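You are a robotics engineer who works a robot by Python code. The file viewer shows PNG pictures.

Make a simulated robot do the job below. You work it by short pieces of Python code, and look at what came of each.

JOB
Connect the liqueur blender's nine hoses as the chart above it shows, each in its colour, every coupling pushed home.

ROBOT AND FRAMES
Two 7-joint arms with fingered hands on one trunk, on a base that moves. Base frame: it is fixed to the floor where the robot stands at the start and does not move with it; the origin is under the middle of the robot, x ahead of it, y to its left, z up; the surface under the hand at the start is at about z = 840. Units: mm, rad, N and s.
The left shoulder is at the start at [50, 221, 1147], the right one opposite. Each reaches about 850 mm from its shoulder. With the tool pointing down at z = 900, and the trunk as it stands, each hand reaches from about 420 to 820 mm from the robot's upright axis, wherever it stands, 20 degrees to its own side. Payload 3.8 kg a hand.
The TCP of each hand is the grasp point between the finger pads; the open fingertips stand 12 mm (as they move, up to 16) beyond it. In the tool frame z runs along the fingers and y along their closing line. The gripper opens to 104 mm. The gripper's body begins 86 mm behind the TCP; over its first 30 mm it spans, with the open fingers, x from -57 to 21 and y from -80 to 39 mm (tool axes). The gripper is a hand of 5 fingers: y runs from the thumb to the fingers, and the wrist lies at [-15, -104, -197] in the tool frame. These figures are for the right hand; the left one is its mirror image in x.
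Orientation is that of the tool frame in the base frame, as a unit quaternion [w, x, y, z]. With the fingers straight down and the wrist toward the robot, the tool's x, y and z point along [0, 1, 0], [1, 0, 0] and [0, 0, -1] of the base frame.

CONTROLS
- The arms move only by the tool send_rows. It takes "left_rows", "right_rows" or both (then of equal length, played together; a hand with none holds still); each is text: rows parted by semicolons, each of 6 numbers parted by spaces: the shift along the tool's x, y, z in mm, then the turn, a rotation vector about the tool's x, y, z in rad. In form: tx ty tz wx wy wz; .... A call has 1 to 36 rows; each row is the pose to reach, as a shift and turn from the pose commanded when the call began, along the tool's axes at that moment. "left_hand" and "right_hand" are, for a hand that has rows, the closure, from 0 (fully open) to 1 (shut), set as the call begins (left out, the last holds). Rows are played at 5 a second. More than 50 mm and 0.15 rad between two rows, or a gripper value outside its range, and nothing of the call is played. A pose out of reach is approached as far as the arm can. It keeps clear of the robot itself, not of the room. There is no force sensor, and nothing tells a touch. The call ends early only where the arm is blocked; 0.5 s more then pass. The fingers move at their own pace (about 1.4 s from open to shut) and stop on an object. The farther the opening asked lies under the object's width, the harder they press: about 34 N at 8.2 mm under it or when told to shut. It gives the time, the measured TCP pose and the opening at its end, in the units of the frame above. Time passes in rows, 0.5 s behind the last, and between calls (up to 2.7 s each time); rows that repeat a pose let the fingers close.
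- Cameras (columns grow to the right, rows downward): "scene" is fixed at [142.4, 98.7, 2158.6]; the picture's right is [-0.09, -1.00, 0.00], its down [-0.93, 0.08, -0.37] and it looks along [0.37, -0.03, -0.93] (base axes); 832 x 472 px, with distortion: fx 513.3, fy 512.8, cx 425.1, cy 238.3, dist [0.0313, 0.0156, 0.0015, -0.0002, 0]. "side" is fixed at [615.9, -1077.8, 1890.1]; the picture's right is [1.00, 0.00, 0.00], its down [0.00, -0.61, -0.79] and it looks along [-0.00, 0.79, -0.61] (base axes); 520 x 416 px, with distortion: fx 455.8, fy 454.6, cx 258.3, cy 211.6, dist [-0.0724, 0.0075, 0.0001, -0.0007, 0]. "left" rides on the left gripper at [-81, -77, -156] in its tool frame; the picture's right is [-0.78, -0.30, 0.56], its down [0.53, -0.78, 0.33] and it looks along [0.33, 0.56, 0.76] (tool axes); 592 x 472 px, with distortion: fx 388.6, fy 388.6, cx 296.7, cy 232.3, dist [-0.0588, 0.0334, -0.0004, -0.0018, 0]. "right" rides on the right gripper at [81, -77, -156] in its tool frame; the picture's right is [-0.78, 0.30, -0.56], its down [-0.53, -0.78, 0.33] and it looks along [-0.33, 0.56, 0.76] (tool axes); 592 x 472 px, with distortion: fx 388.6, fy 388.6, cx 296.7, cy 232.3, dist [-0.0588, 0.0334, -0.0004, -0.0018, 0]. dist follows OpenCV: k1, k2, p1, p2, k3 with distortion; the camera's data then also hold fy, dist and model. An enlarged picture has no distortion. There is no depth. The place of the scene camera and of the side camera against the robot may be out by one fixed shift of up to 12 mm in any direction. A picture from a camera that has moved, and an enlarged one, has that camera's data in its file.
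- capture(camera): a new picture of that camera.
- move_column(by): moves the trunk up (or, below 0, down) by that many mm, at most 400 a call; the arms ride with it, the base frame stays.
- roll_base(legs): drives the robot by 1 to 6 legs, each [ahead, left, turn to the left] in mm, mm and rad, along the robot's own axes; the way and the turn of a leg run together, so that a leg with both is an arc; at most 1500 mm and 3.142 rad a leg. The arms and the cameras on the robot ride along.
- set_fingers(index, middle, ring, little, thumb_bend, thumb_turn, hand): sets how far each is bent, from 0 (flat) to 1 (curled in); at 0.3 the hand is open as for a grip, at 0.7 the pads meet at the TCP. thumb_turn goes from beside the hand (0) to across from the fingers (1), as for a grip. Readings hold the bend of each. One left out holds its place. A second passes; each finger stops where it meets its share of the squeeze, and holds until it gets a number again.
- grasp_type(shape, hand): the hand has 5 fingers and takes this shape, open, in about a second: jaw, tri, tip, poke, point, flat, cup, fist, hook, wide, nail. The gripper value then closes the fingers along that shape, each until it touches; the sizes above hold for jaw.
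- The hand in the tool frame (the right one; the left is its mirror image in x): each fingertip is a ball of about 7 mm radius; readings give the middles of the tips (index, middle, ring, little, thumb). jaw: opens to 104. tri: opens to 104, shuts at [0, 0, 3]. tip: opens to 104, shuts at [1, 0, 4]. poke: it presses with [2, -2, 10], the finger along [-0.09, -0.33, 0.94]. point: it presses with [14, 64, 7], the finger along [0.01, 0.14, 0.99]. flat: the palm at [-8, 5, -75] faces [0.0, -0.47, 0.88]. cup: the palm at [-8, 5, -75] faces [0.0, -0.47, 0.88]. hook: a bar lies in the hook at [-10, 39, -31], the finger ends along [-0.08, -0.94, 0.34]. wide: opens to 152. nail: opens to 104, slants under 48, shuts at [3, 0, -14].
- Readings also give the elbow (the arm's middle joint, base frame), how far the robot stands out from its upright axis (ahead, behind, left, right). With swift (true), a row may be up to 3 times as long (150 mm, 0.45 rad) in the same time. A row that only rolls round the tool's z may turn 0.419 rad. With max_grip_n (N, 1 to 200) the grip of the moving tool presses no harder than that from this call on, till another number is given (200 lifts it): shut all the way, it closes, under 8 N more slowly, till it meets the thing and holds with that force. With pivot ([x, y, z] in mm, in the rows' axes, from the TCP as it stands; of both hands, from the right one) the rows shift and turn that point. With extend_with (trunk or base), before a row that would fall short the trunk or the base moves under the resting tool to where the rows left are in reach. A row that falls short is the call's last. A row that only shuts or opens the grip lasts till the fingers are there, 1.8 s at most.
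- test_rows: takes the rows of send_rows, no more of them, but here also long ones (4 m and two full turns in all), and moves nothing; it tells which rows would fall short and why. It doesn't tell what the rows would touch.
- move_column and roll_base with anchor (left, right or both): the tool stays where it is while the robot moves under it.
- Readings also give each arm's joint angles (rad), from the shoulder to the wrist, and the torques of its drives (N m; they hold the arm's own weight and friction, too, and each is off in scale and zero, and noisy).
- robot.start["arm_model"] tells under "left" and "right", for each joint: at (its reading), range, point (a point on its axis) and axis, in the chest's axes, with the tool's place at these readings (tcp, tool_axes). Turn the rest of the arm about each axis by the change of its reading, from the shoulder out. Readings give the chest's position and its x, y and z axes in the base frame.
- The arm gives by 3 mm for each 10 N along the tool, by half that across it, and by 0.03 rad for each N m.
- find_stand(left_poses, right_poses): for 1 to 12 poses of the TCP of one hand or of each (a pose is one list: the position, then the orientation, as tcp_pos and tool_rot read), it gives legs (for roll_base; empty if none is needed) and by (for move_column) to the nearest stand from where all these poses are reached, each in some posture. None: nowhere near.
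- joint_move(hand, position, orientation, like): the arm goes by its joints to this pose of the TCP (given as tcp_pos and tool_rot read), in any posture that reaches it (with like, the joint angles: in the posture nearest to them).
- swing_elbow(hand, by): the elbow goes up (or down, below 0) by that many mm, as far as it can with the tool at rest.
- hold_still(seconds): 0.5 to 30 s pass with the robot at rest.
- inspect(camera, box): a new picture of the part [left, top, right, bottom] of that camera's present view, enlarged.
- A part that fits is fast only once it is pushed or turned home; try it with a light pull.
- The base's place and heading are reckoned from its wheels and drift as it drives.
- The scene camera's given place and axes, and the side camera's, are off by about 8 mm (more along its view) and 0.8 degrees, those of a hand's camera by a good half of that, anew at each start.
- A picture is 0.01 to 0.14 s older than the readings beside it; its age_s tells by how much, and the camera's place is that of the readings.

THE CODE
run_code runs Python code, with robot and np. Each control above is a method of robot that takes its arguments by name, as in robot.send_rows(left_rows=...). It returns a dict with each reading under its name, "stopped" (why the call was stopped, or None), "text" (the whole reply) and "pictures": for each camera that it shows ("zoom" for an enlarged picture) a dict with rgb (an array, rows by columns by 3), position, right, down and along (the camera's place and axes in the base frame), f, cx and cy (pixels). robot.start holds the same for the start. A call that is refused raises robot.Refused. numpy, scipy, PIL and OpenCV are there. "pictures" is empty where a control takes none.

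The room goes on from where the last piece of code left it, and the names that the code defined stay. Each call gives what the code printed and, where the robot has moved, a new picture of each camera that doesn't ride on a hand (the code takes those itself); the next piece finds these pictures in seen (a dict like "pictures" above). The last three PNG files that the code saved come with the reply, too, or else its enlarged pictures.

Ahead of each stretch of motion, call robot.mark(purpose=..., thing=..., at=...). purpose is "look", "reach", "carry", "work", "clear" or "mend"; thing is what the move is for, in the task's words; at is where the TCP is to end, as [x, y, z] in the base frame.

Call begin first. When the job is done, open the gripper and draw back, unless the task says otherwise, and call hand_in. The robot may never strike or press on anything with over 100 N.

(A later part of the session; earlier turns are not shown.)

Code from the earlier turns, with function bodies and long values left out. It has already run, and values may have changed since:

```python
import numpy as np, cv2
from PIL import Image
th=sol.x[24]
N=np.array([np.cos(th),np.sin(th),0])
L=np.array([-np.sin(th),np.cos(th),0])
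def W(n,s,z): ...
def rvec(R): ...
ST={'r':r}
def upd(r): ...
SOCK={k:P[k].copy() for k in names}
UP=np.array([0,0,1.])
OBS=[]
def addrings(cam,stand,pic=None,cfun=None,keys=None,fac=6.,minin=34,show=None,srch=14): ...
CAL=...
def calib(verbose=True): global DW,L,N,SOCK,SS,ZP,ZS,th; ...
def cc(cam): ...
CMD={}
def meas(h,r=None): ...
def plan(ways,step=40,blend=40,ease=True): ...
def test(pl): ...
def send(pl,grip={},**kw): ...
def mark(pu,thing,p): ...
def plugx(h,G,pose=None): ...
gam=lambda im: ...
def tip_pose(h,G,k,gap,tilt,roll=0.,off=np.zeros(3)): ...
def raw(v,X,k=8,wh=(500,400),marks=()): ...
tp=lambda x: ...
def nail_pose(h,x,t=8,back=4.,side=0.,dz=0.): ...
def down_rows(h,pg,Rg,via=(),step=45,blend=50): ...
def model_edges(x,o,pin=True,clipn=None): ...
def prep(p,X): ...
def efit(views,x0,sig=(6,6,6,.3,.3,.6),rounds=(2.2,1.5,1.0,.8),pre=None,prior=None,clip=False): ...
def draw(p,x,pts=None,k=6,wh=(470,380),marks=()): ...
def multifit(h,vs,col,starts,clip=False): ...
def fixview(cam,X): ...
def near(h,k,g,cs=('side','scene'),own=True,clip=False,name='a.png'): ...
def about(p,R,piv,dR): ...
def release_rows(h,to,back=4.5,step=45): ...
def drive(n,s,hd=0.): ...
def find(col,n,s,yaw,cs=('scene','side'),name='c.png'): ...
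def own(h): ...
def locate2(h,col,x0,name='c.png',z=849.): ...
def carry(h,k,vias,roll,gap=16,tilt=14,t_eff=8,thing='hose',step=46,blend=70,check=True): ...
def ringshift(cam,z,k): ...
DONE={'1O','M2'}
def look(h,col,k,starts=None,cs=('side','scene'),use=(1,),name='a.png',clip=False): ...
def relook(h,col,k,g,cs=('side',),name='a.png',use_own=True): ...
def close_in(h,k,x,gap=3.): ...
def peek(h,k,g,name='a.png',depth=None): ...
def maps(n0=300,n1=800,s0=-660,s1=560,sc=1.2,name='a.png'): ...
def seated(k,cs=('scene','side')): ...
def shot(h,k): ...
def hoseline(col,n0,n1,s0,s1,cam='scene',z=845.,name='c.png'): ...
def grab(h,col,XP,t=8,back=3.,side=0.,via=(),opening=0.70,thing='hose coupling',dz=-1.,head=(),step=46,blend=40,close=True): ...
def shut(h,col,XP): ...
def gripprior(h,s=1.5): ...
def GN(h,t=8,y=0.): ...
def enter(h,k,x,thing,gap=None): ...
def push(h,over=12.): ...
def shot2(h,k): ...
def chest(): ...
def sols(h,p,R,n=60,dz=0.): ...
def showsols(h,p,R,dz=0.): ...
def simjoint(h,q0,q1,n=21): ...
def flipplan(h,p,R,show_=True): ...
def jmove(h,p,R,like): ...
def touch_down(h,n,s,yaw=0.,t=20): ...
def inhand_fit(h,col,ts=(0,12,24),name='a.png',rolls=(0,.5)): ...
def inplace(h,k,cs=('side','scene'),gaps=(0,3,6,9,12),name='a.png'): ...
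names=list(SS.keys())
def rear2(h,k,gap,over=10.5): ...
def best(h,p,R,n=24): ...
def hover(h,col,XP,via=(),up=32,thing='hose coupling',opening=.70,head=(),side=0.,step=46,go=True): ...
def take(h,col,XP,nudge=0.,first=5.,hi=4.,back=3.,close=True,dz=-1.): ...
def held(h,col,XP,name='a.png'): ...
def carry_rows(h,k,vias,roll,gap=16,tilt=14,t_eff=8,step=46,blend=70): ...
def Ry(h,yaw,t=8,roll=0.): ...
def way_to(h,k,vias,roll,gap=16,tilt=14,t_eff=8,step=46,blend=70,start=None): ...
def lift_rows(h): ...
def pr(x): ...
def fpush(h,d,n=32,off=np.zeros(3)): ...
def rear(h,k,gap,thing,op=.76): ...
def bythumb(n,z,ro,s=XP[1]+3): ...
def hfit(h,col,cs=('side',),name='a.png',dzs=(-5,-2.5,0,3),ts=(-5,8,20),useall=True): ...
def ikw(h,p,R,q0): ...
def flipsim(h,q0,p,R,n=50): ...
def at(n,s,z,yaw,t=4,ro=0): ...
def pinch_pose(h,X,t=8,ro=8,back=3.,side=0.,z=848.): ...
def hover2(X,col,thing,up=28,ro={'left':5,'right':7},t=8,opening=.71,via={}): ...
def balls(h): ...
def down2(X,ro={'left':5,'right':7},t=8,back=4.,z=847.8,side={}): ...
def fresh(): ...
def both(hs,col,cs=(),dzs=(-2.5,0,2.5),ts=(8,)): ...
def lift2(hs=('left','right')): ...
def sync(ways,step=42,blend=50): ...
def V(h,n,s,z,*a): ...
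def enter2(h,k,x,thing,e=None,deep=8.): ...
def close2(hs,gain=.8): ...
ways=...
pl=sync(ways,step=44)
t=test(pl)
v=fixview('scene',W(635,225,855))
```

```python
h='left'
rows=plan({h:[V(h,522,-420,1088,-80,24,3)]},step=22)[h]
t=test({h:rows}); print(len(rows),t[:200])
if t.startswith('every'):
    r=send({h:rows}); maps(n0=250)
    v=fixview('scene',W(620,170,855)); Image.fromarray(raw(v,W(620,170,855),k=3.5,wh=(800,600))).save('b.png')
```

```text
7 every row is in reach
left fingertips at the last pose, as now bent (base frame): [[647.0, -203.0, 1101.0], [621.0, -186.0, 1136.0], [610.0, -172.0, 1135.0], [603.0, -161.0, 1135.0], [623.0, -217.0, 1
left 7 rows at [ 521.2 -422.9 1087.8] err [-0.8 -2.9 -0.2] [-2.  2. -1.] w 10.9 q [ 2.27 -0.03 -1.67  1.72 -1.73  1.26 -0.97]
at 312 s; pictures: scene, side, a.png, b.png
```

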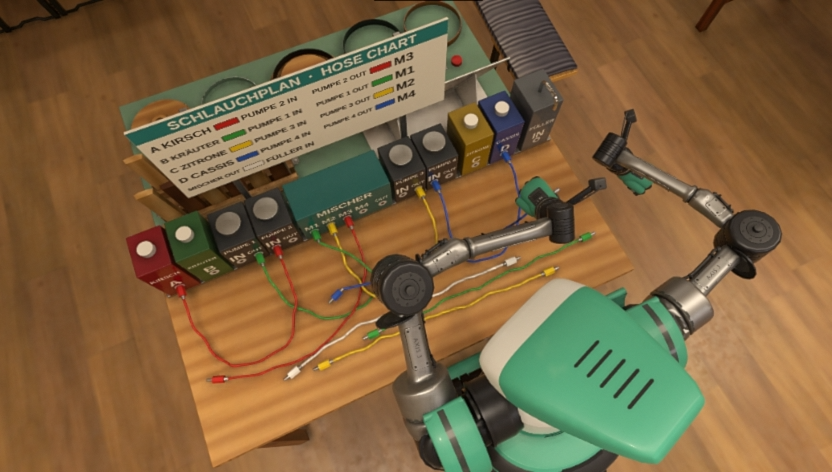

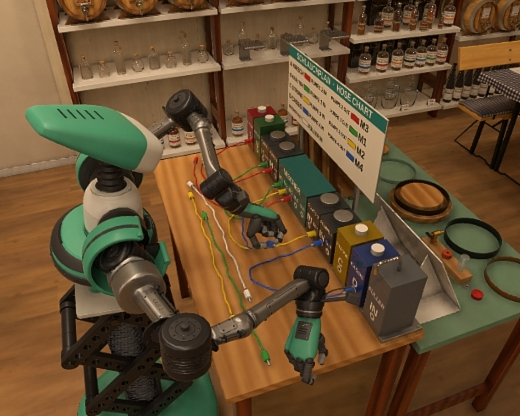

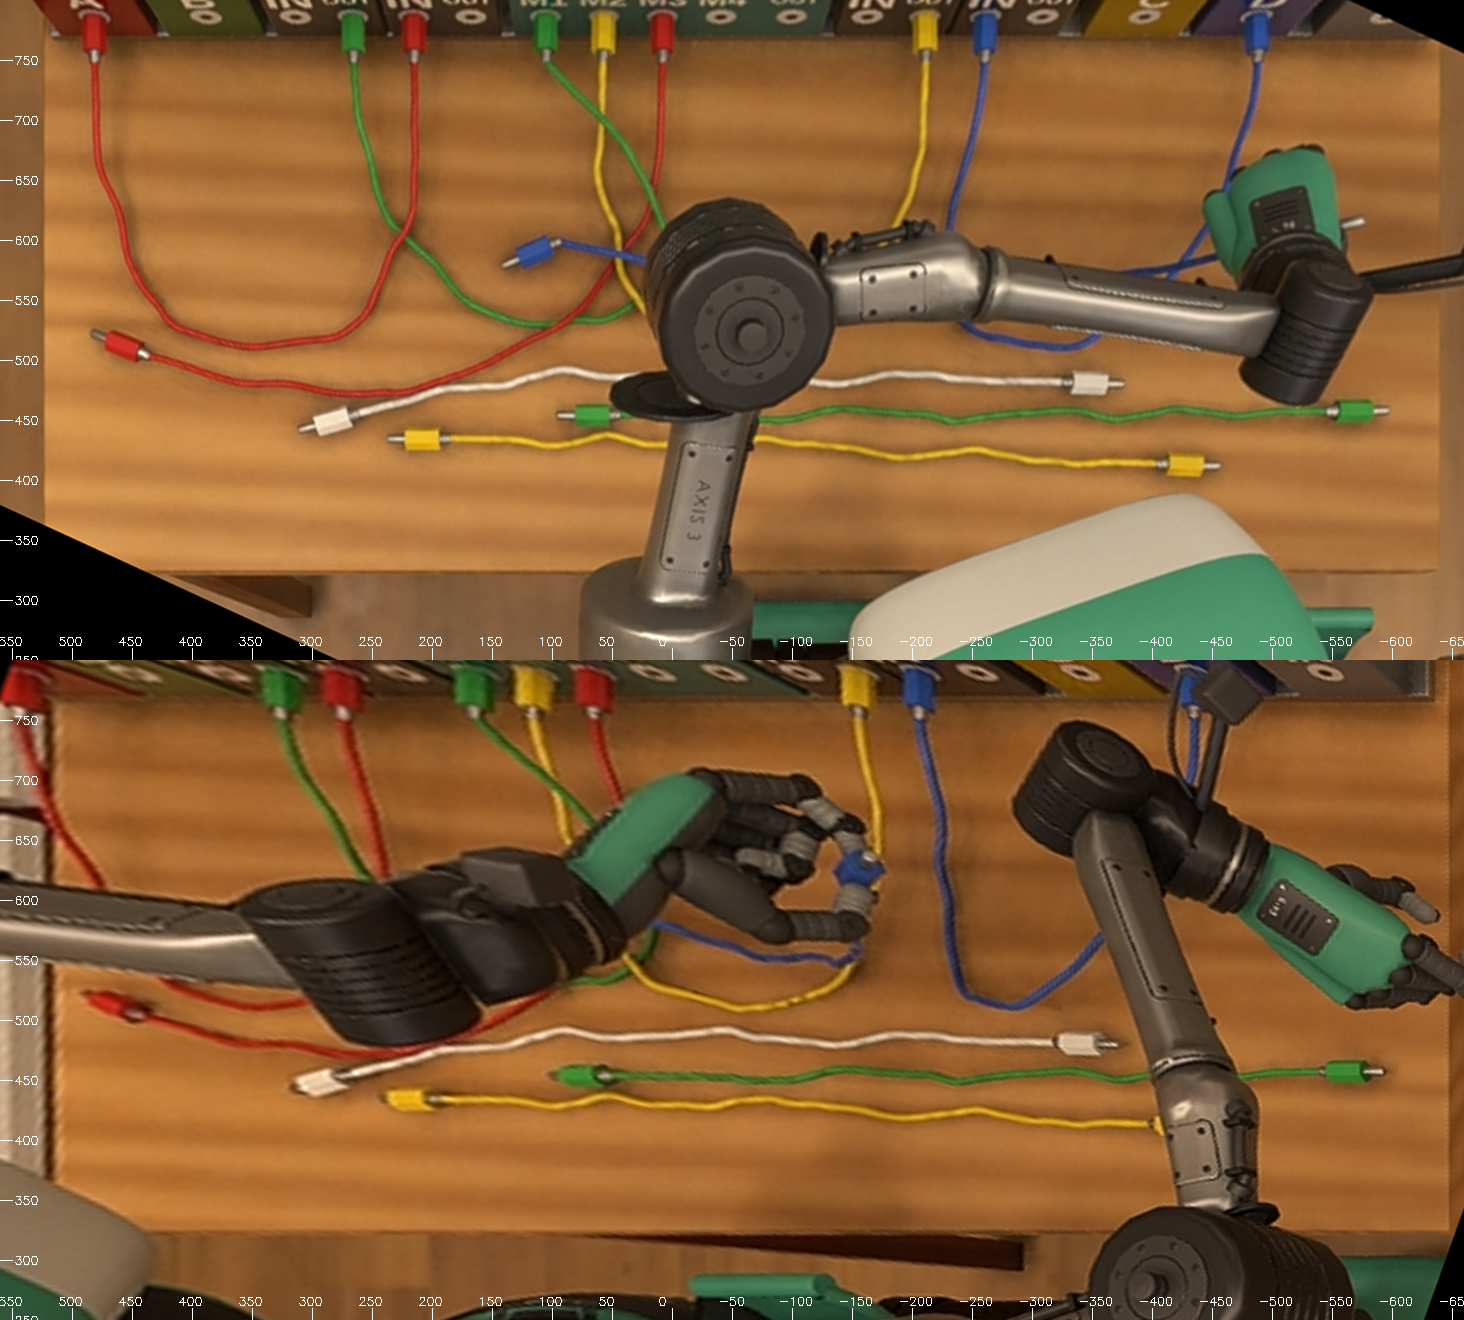

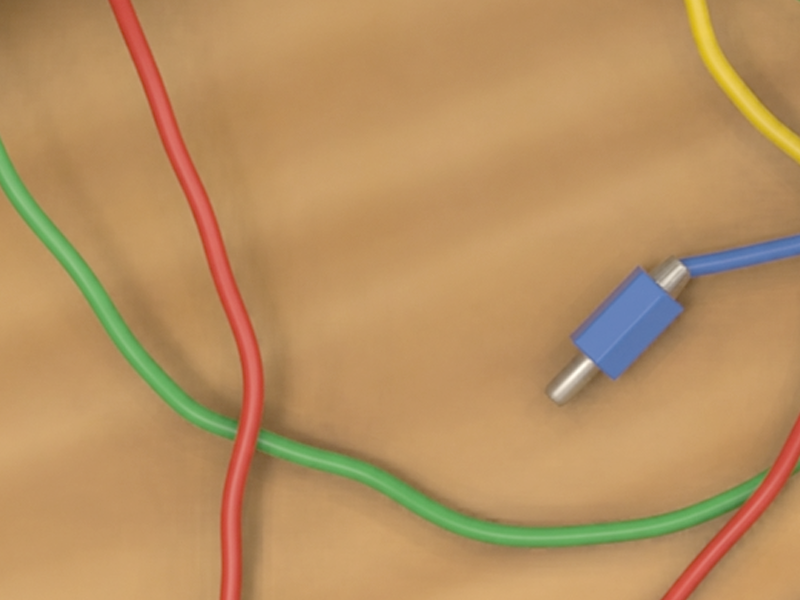

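```python
x,g=hfit(h,'b',cs=('scene',),dzs=(0,2),ts=(-15,-5,5))
for s_end,n_end,t_ in((-490,540,14),(-480,530,18),(-470,520,18)):
    pe=at(n_end,s_end,852,-86,t_,3)
    rows=plan({h:[V(h,526,-455,1000,-83,22,3),(pe[0]+UP*60+L*4,pe[1]),(pe[0]+UP*12,pe[1])]},step=40)[h]+[pe]
    t=test({h:rows}); print(s_end,len(rows),t[:200])
    if t.startswith('every'): break
```

```text
[44.5 12.2] n 522.1 s -421.7 z 1104.3 yaw -85.0 pit 36.6 roll 18 [ -5.9   0.2 -15.5] [-0.97 -0.1  -0.21]
[41.3 14.1] n 522.0 s -421.7 z 1104.5 yaw -85.1 pit 36.7 roll 19 [ -6.    0.1 -15.7] [-0.97 -0.1  -0.22]
[38.7 14.5] n 522.0 s -421.8 z 1104.8 yaw -85.1 pit 36.8 roll 19 [ -6.1   0.  -15.9] [-0.97 -0.1  -0.22]
-490 9 every row is in reach
left fingertips at the last pose, as now bent (base frame): [[691.0, -267.0, 849.0], [669.0, -253.0, 890.0], [660.0, -238.0, 892.0], [654.0, -226.0, 895.0], [665.0, -277.0, 852.0
at 312 s; pictures: scene, side, a.png
```

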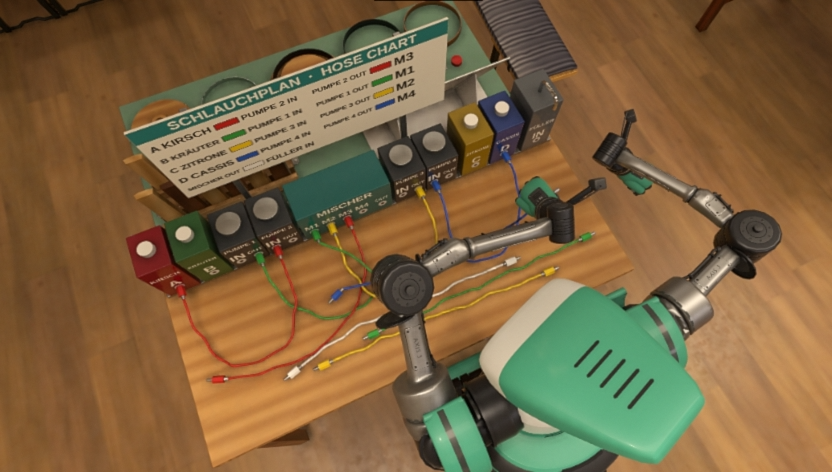

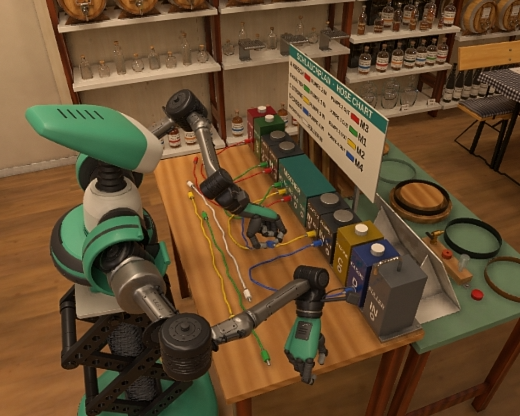

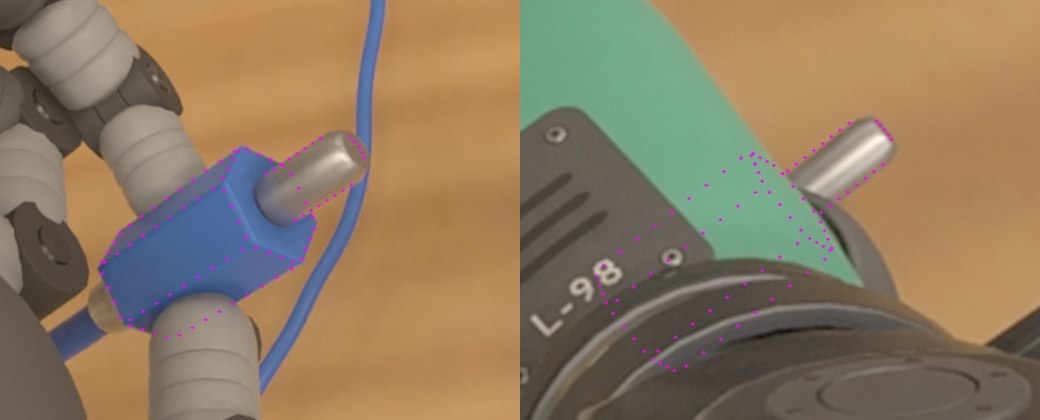

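```python
pe=at(540,-490,850.5,-86,14,3); rows[-1]=pe
r=send({h:rows}); print(*np.round(balls(h),1))
mark('clear','second blue hose, set down',pe[0]+UP*60)
r=send({h:[pe,pe,pe,(pe[0]+UP*6,pe[1]),(pe[0]+UP*25,pe[1]),(pe[0]+UP*55+L*10,pe[1])]},{h:.68},max_grip_n=200)
maps(n0=250); Image.fromarray(gam(own('left')['rgb'])).save('b.png')
```

```text
left 9 rows at [ 539.8 -493.7  834.2] err [ 0.5 -3.  -1.4] [-1.  1.  6.] w 10.9 q [ 1.4  -0.36 -1.7   1.2  -2.47  1.34 -1.27]
[ 555.  -493.2  846.8] [ 529.3 -493.3  850.6]
left 6 rows at [ 540.5 -483.3  890. ] err [ 1.2 -2.6 -0.6] [-4. -2.  2.] w 33.7 q [ 1.48 -0.3  -1.6   1.33 -2.42  1.44 -1.3 ]
at 317 s; pictures: scene, side, a.png, b.png
```

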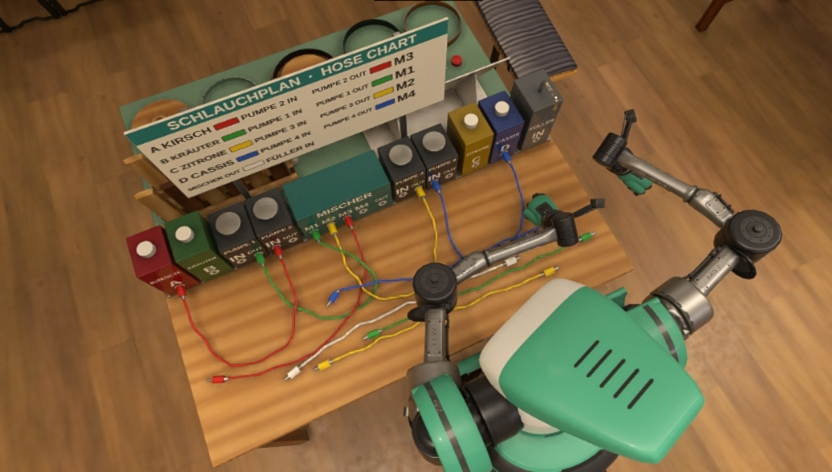

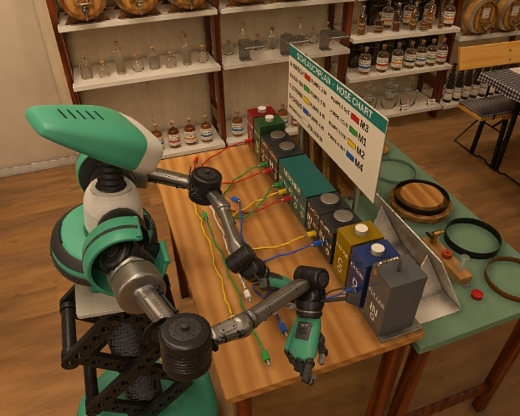

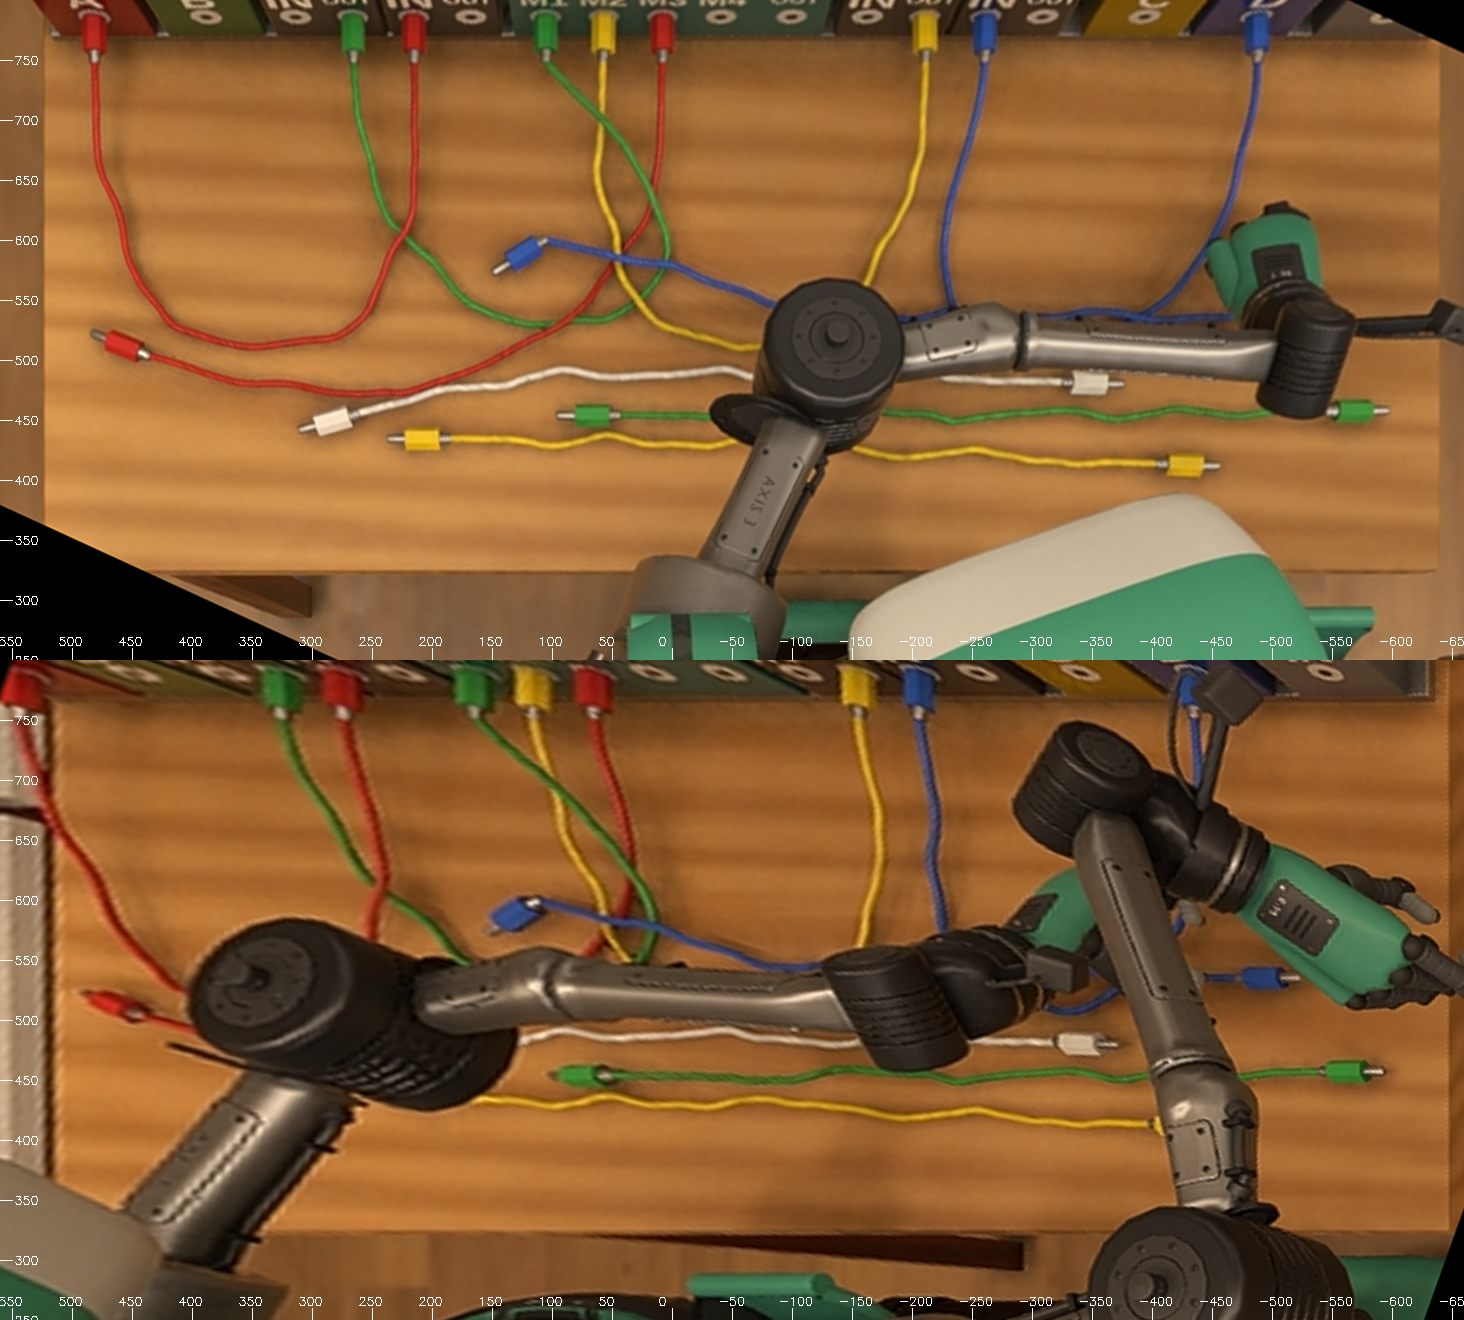

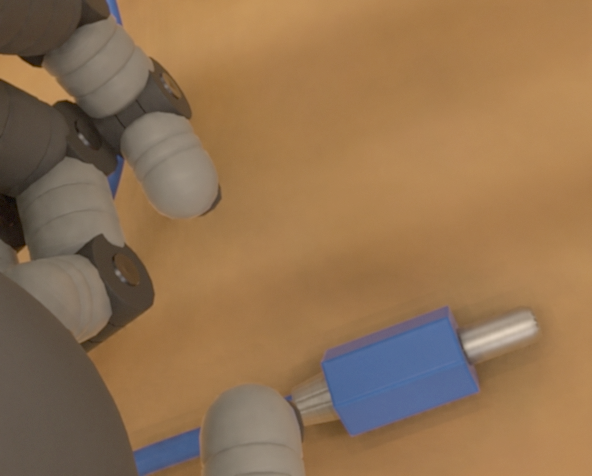

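```python
XB1=find('b',588,125,125,name='a.png'); XB2=find('b',535,-493,-90,cs=('side',),name='b.png')
via={'left':[V('left',545,-300,965,-55,12,3),V('left',570,-50,975,30,10,4),V('left',585,110,935,100,8,5)],
     'right':[V('right',531,-700,955,-50,18,0),V('right',531,-660,950,-62,15,2),V('right',533,-540,925,-85,10,6)]}
X={'left':XB1,'right':XB2}; P={h:pinch_pose(h,X[h],ro={'left':5,'right':7}[h]) for h in X}
pl=sync({h:via[h]+[(P[h][0]+UP*55,P[h][1]),(P[h][0]+UP*28,P[h][1])] for h in X},step=46)
print(len(pl['left']),test({h:pl[h][-35:]+[P[h]] for h in X})[:400])
```

```text
b n 587.8 s 123.2 z 847.8 yaw 120.3 pit -3.8 roll -1 sd [0.12 0.09 0.2 ] [0.4 0.5 1.1] [29.4 29.7]
b n 534.0 s -499.0 z 849.9 yaw -88.8 pit -0.7 roll -0 sd [0.75 1.69 2.39] [0.4 0.7 1.2] [43.]
32 left hand would fall short: row 27, 28, 29, 30, 31, 32, 33 (row 27: joint 7 at its end (1 is at the shoulder); short by 7.0 mm and 2.67 rad; another posture of the arm reaches the last pose; with extend_with the robot looks for a place from which the rows are in reach)
left fingertips at the last pose, as now bent (base frame): [[497.0, 299.0, 844.0], [525.0, 309.0, 878.0], [539.0, 300.0, 884.0],
at 317 s; pictures: scene, side, a.png, b.png
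```

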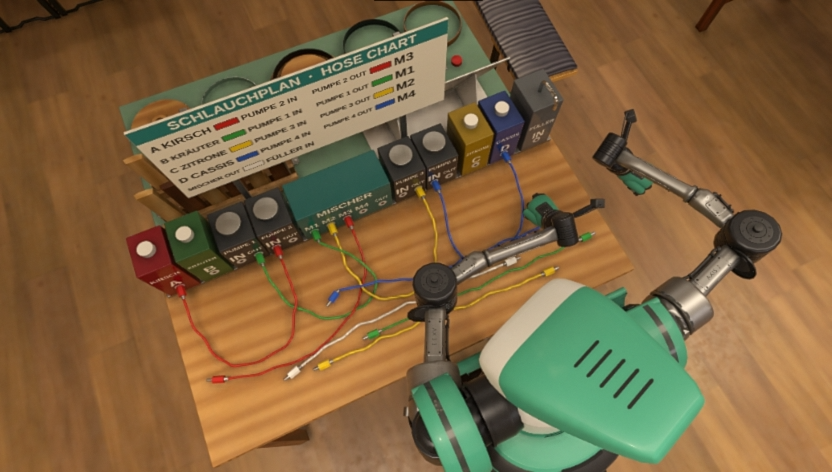

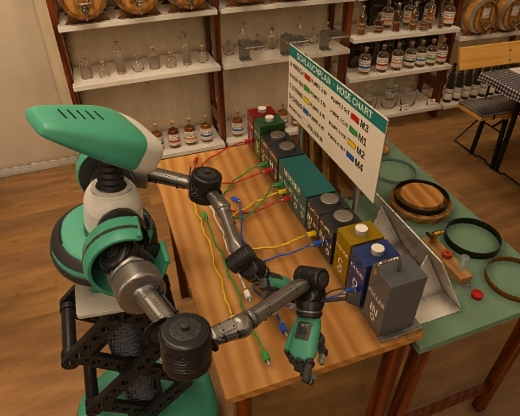

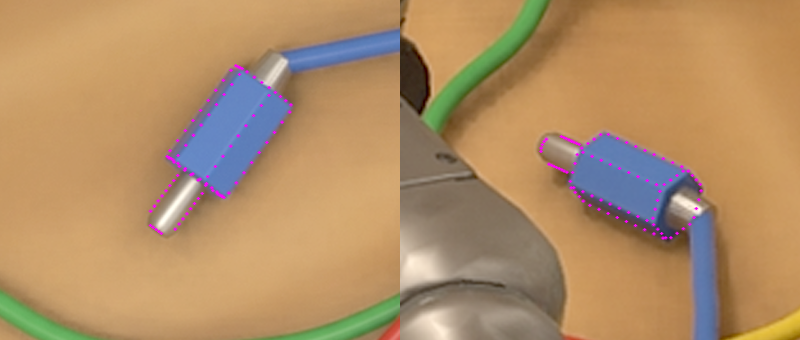

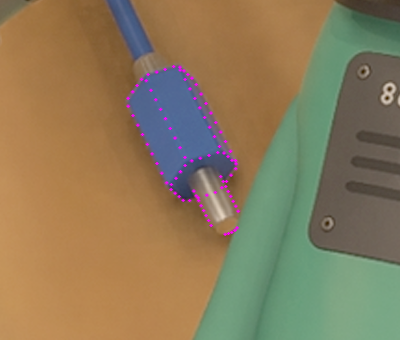

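```python
def rowtxt(h,rows):
    p0,R0=CMD[h]; out=[]; last=np.zeros(3)
    for p,R in rows:
        w=rvec(R0.T@R); a=np.linalg.norm(w)
        if a>1e-6:
            w2=w*(a-2*np.pi)/a
            if np.linalg.norm(w2-last)<np.linalg.norm(w-last): w=w2
        last=w; out.append(' '.join('%.2f'%v for v in R0.T@(p-p0))+' '+' '.join('%.4f'%v for v in w))
    return '; '.join(out)
print(len(pl['left']),test({h:pl[h][-35:]+[P[h]] for h in X})[:400])
```

```text
32 every row is in reach
left fingertips at the last pose, as now bent (base frame): [[497.0, 299.0, 844.0], [525.0, 309.0, 878.0], [539.0, 300.0, 884.0], [550.0, 294.0, 889.0], [528.0, 337.0, 849.0]]
right fingertips at the last pose, as now bent (base frame): [[652.0, -287.0, 844.0], [668.0, -265.0, 878.0], [664.0, -248.0, 884.0], [660.0, -236.0, 890.0], [695.0, -270.0, 851.0]]
at 317 s; pictures: scene, side
```

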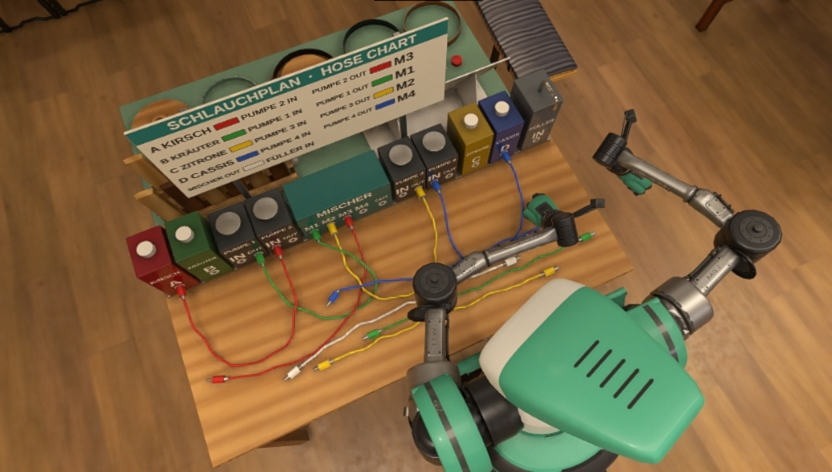

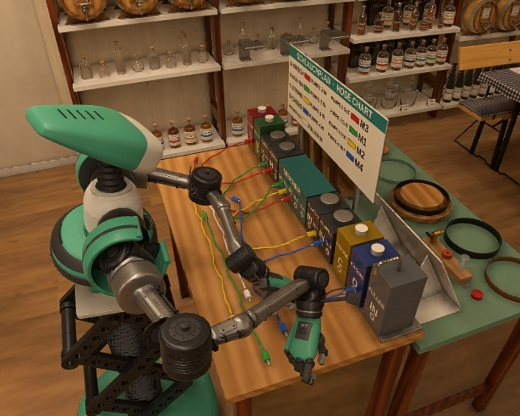

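```python
mark('reach','second blue hose, both couplings',P['left'][0])
r=send(pl,{'left':.71,'right':.71},max_grip_n=200)
XX={h:locate2(h,'b',X[h],name='a.png' if h=='left' else 'b.png',z=847.8) for h in X}
```

```text
left 32 rows at [591.2 118.8 859.6] err [-0.3 -2.5 -1.5] [-2. -1. -3.] w 31.8 q [ 1.89  0.77 -2.19  1.24 -0.92  1.62  0.87]
right 32 rows at [ 534.8 -497.4  861.5] err [ 0.1 -1.9 -0.1] [-2. -2.  5.] w 30.0 q [ 1.87  0.93 -2.05  1.71 -1.26  1.7   0.75]
plug n 586.5 s 120.9 z 847.8 yaw 123.3 pit -0.2 roll -6 [43.] | free z 847.1
plug n 533.1 s -499.0 z 847.8 yaw -89.3 pit -0.3 roll -2 [43.9] | free z 848.4
at 325 s; pictures: scene, side, a.png, b.png
```

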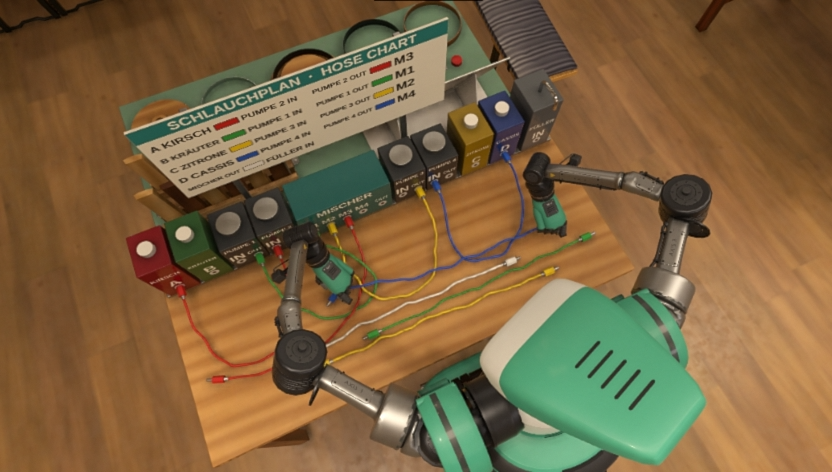

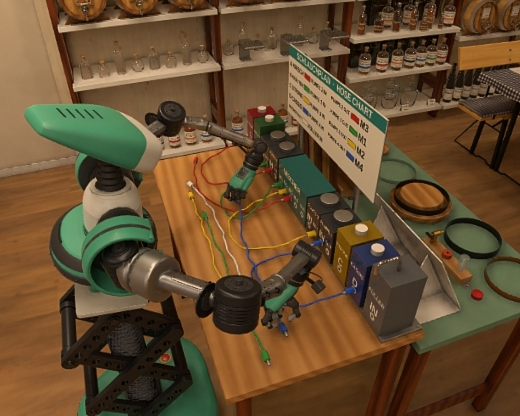

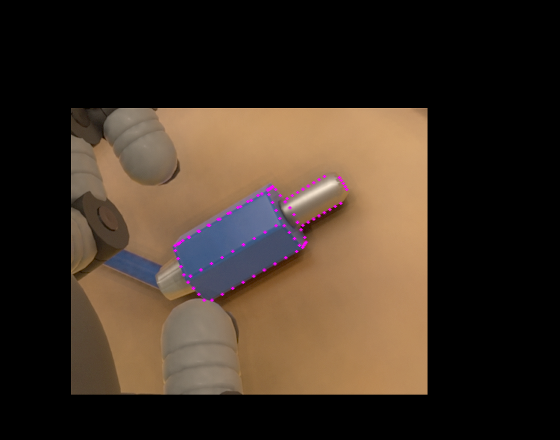

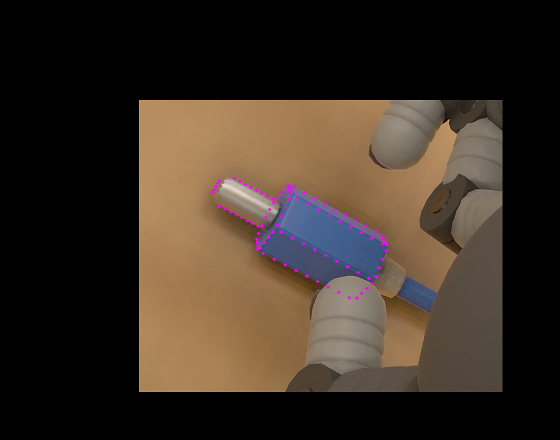

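```python
down2(XX); hs=['left','right']
if all(balls(h)[0][2]<848.5 for h in hs):
    r=close2(hs)
    if all(9<r[h+'_width']<17 for h in hs):
        mark('carry','second blue hose to M4 and PUMPE 4 OUT',SOCK['4O']-N*45); r=send(lift2())
    HX=both(hs,'b')
```

```text
left 3 rows at [590.2 116.5 832.7] err [-0.9 -3.1 -0.2] [-6. -2. -1.] w 32.1 q [ 1.8   0.77 -2.15  1.19 -0.93  1.59  0.89]
right 3 rows at [ 533.6 -496.7  834.8] err [-0.1 -3.2  1.4] [-3.  3.  2.] w 30.8 q [ 1.84  0.89 -2.1   1.68 -1.26  1.63  0.74]
left off [-0.7 -1.8 -0.2] balls [569.9 102.9 845.2] [605.7 127.1 849.4]
right off [-0.2 -2.2  1.4] balls [ 510.5 -497.3  847.5] [ 554.2 -496.3  852.7]
left 4 rows at [590.7 118.3 833.1] err [-0.9 -2.8  0.2] [-7. -2. -3.] w 15.2 q [ 1.8   0.77 -2.15  1.19 -0.93  1.59  0.89]
right 4 rows at [ 532.8 -493.9  834. ] err [-1.1 -2.1  1.4] [-3.  3.  2.] w 15.5 q [ 1.84  0.89 -2.1   1.68 -1.26  1.62  0.75]
left off [-0.2 -0.1  0.2] balls [576.1 110.5 847. ] [600.1 126.7 849.2]
right off [-1.   0.6  0.6] balls [ 522.3 -495.7  846.9] [ 551.6 -493.3  851.1]
left 4 rows at [591.4 108.7 849.9] err [-0.2 -3.3 -1. ] [-4. -1. -3.] w 11.9 q [ 1.84  0.78 -2.14  1.23 -0.93  1.61  0.92]
right 4 rows at [ 533.6 -485.   850.3] err [-0.4 -2.2 -0.3] [-2. -1.  2.] w 13.2 q [ 1.86  0.89 -2.08  1.7  -1.25  1.65  0.78]
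left balls [577.3 102.2 862.8] [599.8 115.3 866.3]
[45.7] n 586.4 s 116.7 z 864.4 yaw 122.0 pit -1.3 roll 15 [-11.3  -1.4 -13.1] [-0.99 -0.02  0.16]
[45.6] n 586.4 s 116.8 z 864.7 yaw 122.0 pit -1.3 roll 15 [-11.4  -1.5 -13.3] [-0.99 -0.02  0.16]
[44.2] n 586.4 s 116.8 z 864.6 yaw 122.0 pit -1.2 roll 15 [-11.4  -1.6 -13.2] [-0.99 -0.02  0.16]
right balls [ 522.  -486.1  864.7] [ 550.8 -484.8  867.1]
[44.2] n 534.0 s -490.5 z 863.6 yaw -87.9 pit 0.6 roll -5 [  7.4  -2.  -12.3] [ 0.99 -0.02  0.13]
[43.9] n 533.8 s -490.4 z 863.2 yaw -87.8 pit 0.4 roll -5 [  7.2  -1.8 -11.9] [ 0.99 -0.02  0.14]
[43.5] n 533.9 s -490.4 z 863.3 yaw -87.9 pit 0.4 roll -4 [  7.2  -1.8 -11.9] [ 0.99 -0.02  0.14]
at 328 s; pictures: scene, side, c.png
```

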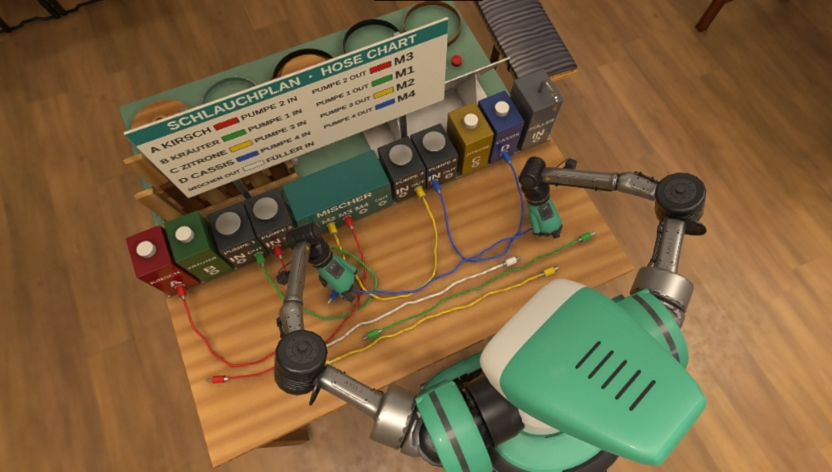

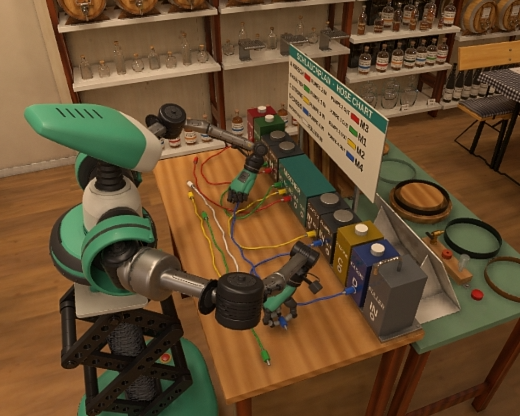

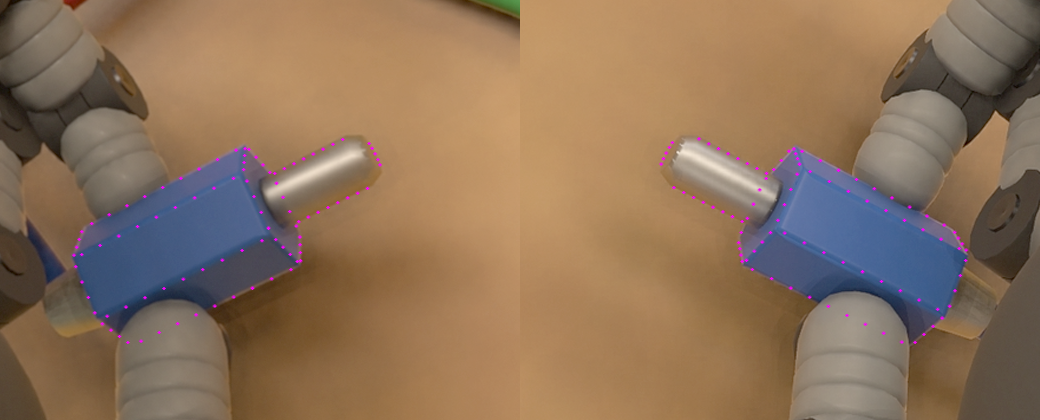

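```python
def pre(h,k,roll,tilt=13,t_eff=6,gap=16,G=None):
    G=G or GN(h,t_eff,0.); p,R=tip_pose(h,G,k,gap,tilt,roll); pe,Re=tip_pose(h,G,k,-26,tilt,roll); return p,R,(pe+UP*30*np.sin(np.radians(tilt)),Re)
def Gof(h,t_eff=6,G0=None):
    G=GN(h,t_eff,0.); g0=G0 or HX[h][1]; G['c']=G['c']+G['a']*((g0['c']-G['c'])@G['a']); return G
def go2(ways,h,end,thing,step=42):
    pl=sync(ways,step=step); t=test({k:pl[k][-35:]+[end if k==h else pl[k][-1]] for k in pl})
    if not t.startswith('every') or len(pl[h])>36: print(len(pl[h]),t[:450]); return False
    mark('carry',thing,pl[h][-1][0]); send(pl); return True
p,R,e=pre('left','M4',-10,G=Gof('left'))
ways={'left':[V('left',598,92,895,108,12,4),V('left',618,20,915,55,14,0),(p-N*34+UP*8,R),(p,R)],
      'right':[V('right',545,-485,885,-88,10,6),V('right',580,-495,905,-80,14,6),V('right',615,-495,895,-70,14,8),V('right',618,-495,890,-68,14,8)]}
if go2(ways,'left',e,'second blue hose to M4'):
    o=addrings('left',CAL['stand'],cfun=cc('left'),fac=5,keys=['M4','MO','3I']); print(list(o)); calib(False); print(DW,th)
    x,g,vs=look('left','b','M4',starts=[plugx('left',Gof('left',t)) for t in(-5,5,14)],use=(1,2))
```

```text
left 20 rows at [712.9 -40.  865.8] err [-0.6 -3.2 -1.1] [0. 2. 1.] w 11.9 q [ 1.84  0.2  -2.16  1.33 -1.91  1.69 -0.31]
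right 20 rows at [ 618.  -497.6  889.7] err [ 0.  -2.6 -0.3] [ 0. -0.  4.] w 13.2 q [ 1.93  0.7  -2.08  1.48 -1.39  1.78  0.42]
[]
765.2619028464029 0.35928178822597556
rings [None, array([ 0., -0.]), array([-0.2,  0. ])]
72.1 n 718.8 s -42.2 z 881.6 yaw -0.9 pit 11.0 roll 27 [47.4 17.3  7.4] tip [-17.   -4.6  -1.9]
in hand [-10.6   0.3 -13.2] [-0.99 -0.02  0.13]
at 333 s; pictures: scene, side, a.png
```

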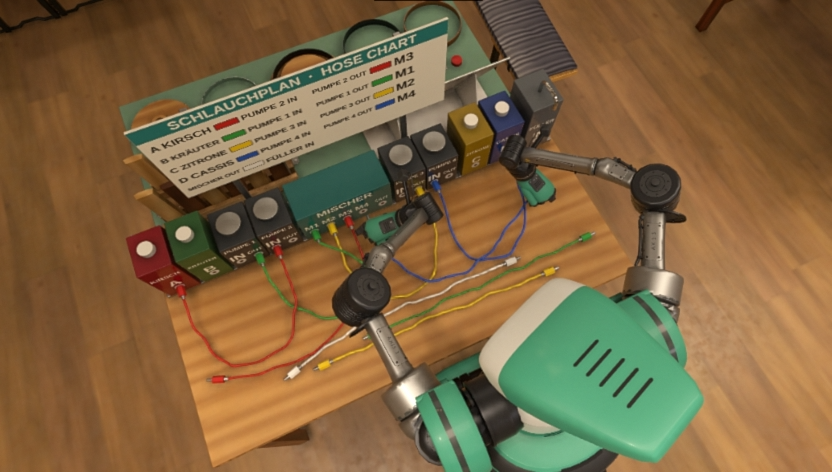

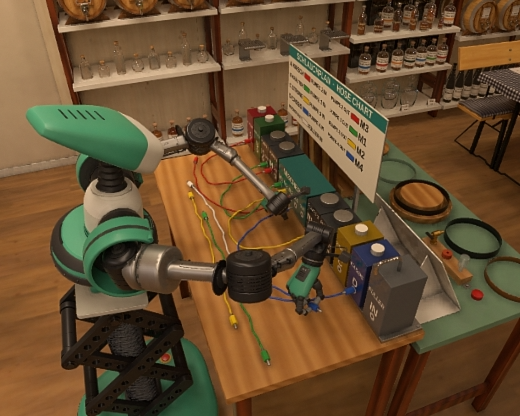

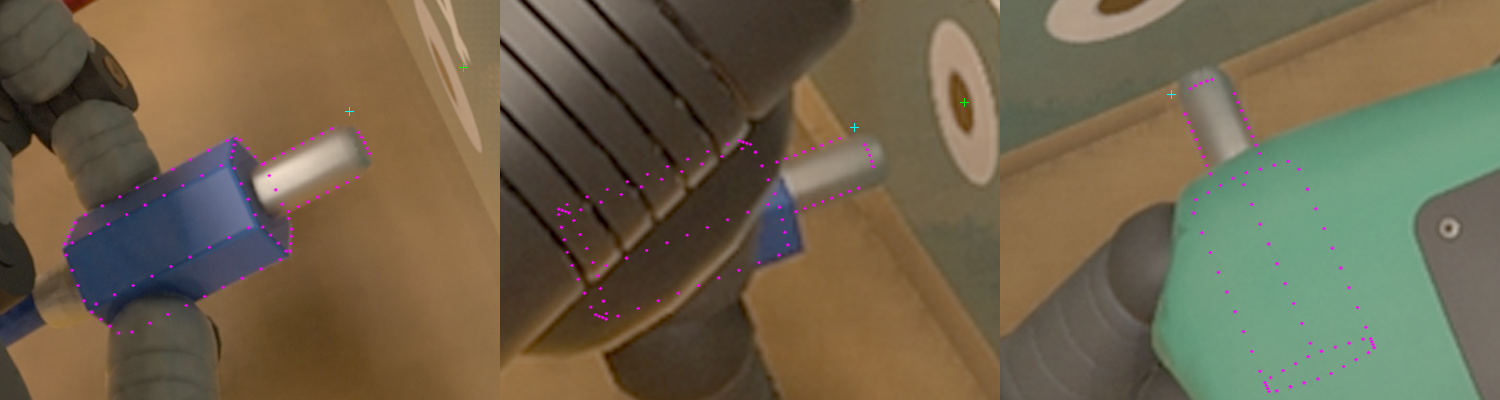

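```python
h='left'
r=enter2(h,'M4',x,'blue hose into M4',e=(-15.3,-4.6,-1.9),deep=7.5)
x,g=inplace(h,'M4')
```

```text
left 5 rows at [735.2 -35.9 872.9] err [-0.5 -3.2 -1.9] [1. 4. 1.] w 11.8 q [ 1.83  0.18 -2.16  1.23 -1.91  1.67 -0.39]
[[-4.5, 13.4, -14.5], [9.1, -2.9, -57.5], [24.8, -5.3, -64.1], [37.8, -5.6, -69.6], [-2.7, -14.7, -14.9]] [17.98, 0.21, 5.42, -1.71, -1.35, 0.26, 0.35]
M4 gap 12.3 n 738.4 s -37.1 z 888.6 yaw -0.3 pit 4.0 roll 27 [30.6]
M4 gap 6.5 n 744.1 s -37.7 z 889.5 yaw 2.4 pit -1.3 roll -34 [23.8]
M4 gap 12.4 n 738.2 s -37.3 z 888.9 yaw 0.1 pit 3.0 roll -33 [23.8]
in hand [ -8.    1.4 -13.9] [-0.97 -0.03  0.25]
at 334 s; pictures: scene, side, a.png
```

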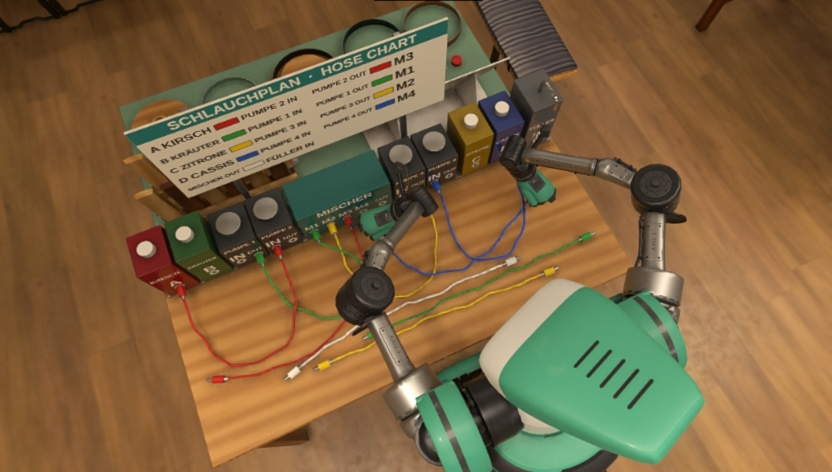

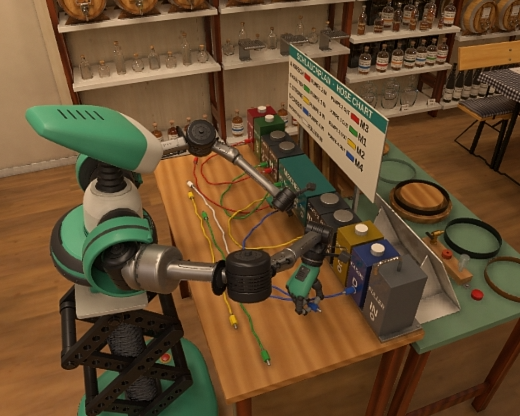

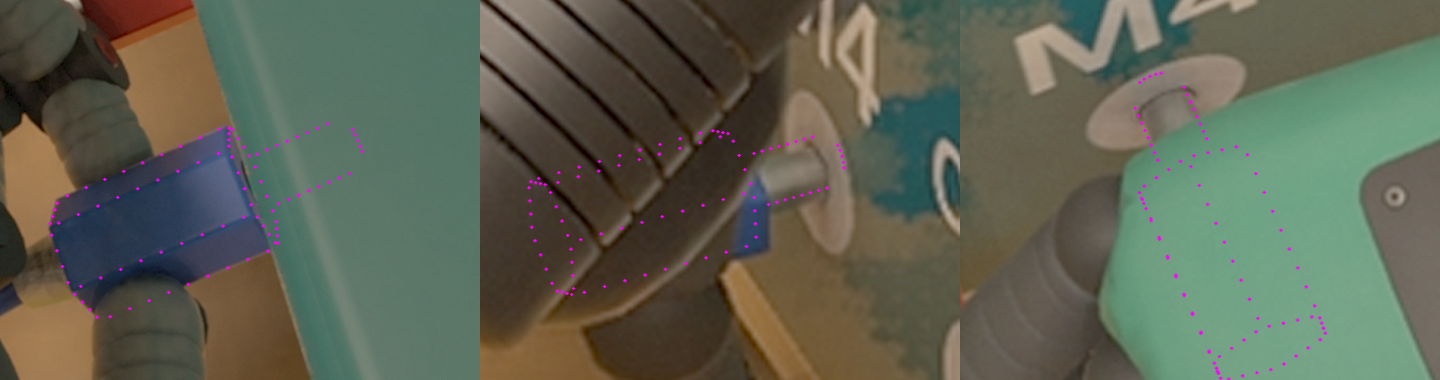

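```python
def drivehome(h,k,gap,thing,off=np.zeros(3),over=8.,op=.76):
    mark('work',thing,CMD[h][0]+N*gap)
    p_=meas(h)[0]; r=fpush(h,gap+over,off=off); adv=(meas(h)[0]-p_)@N; print('advance',round(adv,1))
    r=rear(h,k,max(0,gap-adv+2),thing,op=op)
    return inplace(h,k,gaps=(0,2,4,6))
x,g=drivehome(h,'M4',10.5,'blue hose into M4',off=UP*1.2)
```

```text
left 5 rows at [748.5 -35.2 874.8] err [-5.7 -2.5 -1.2] [-2.  3.  0.] w 9.7 q [ 1.81  0.14 -2.16  1.13 -1.91  1.65 -0.44]
[[-2.7, 10.9, -14.2], [8.7, -2.6, -57.8], [25.2, -5.6, -64.5], [37.0, -6.3, -70.3], [-0.8, -13.1, -15.5]] [21.26, 0.66, 5.51, -4.66, -3.66, -1.42, 0.63]
advance 13.3
left 5 rows at [730.2 -38.  875. ] err [-0.3 -4.4 -0.8] [0. 2. 1.] w 25.6 q [ 1.84  0.19 -2.16  1.26 -1.91  1.68 -0.37]
M4 gap 1.6 n 749.1 s -37.4 z 889.7 yaw -0.0 pit -0.7 roll -26 [30.8]
M4 gap 0.7 n 749.9 s -37.1 z 889.2 yaw 0.0 pit -1.5 roll -26 [27.5]
M4 gap 1.6 n 749.0 s -37.4 z 889.7 yaw -0.4 pit -0.4 roll -26 [26.9]
in hand [-22.6   2.3  -7.5] [-0.94 -0.04  0.33]
at 337 s; pictures: scene, side, a.png
```

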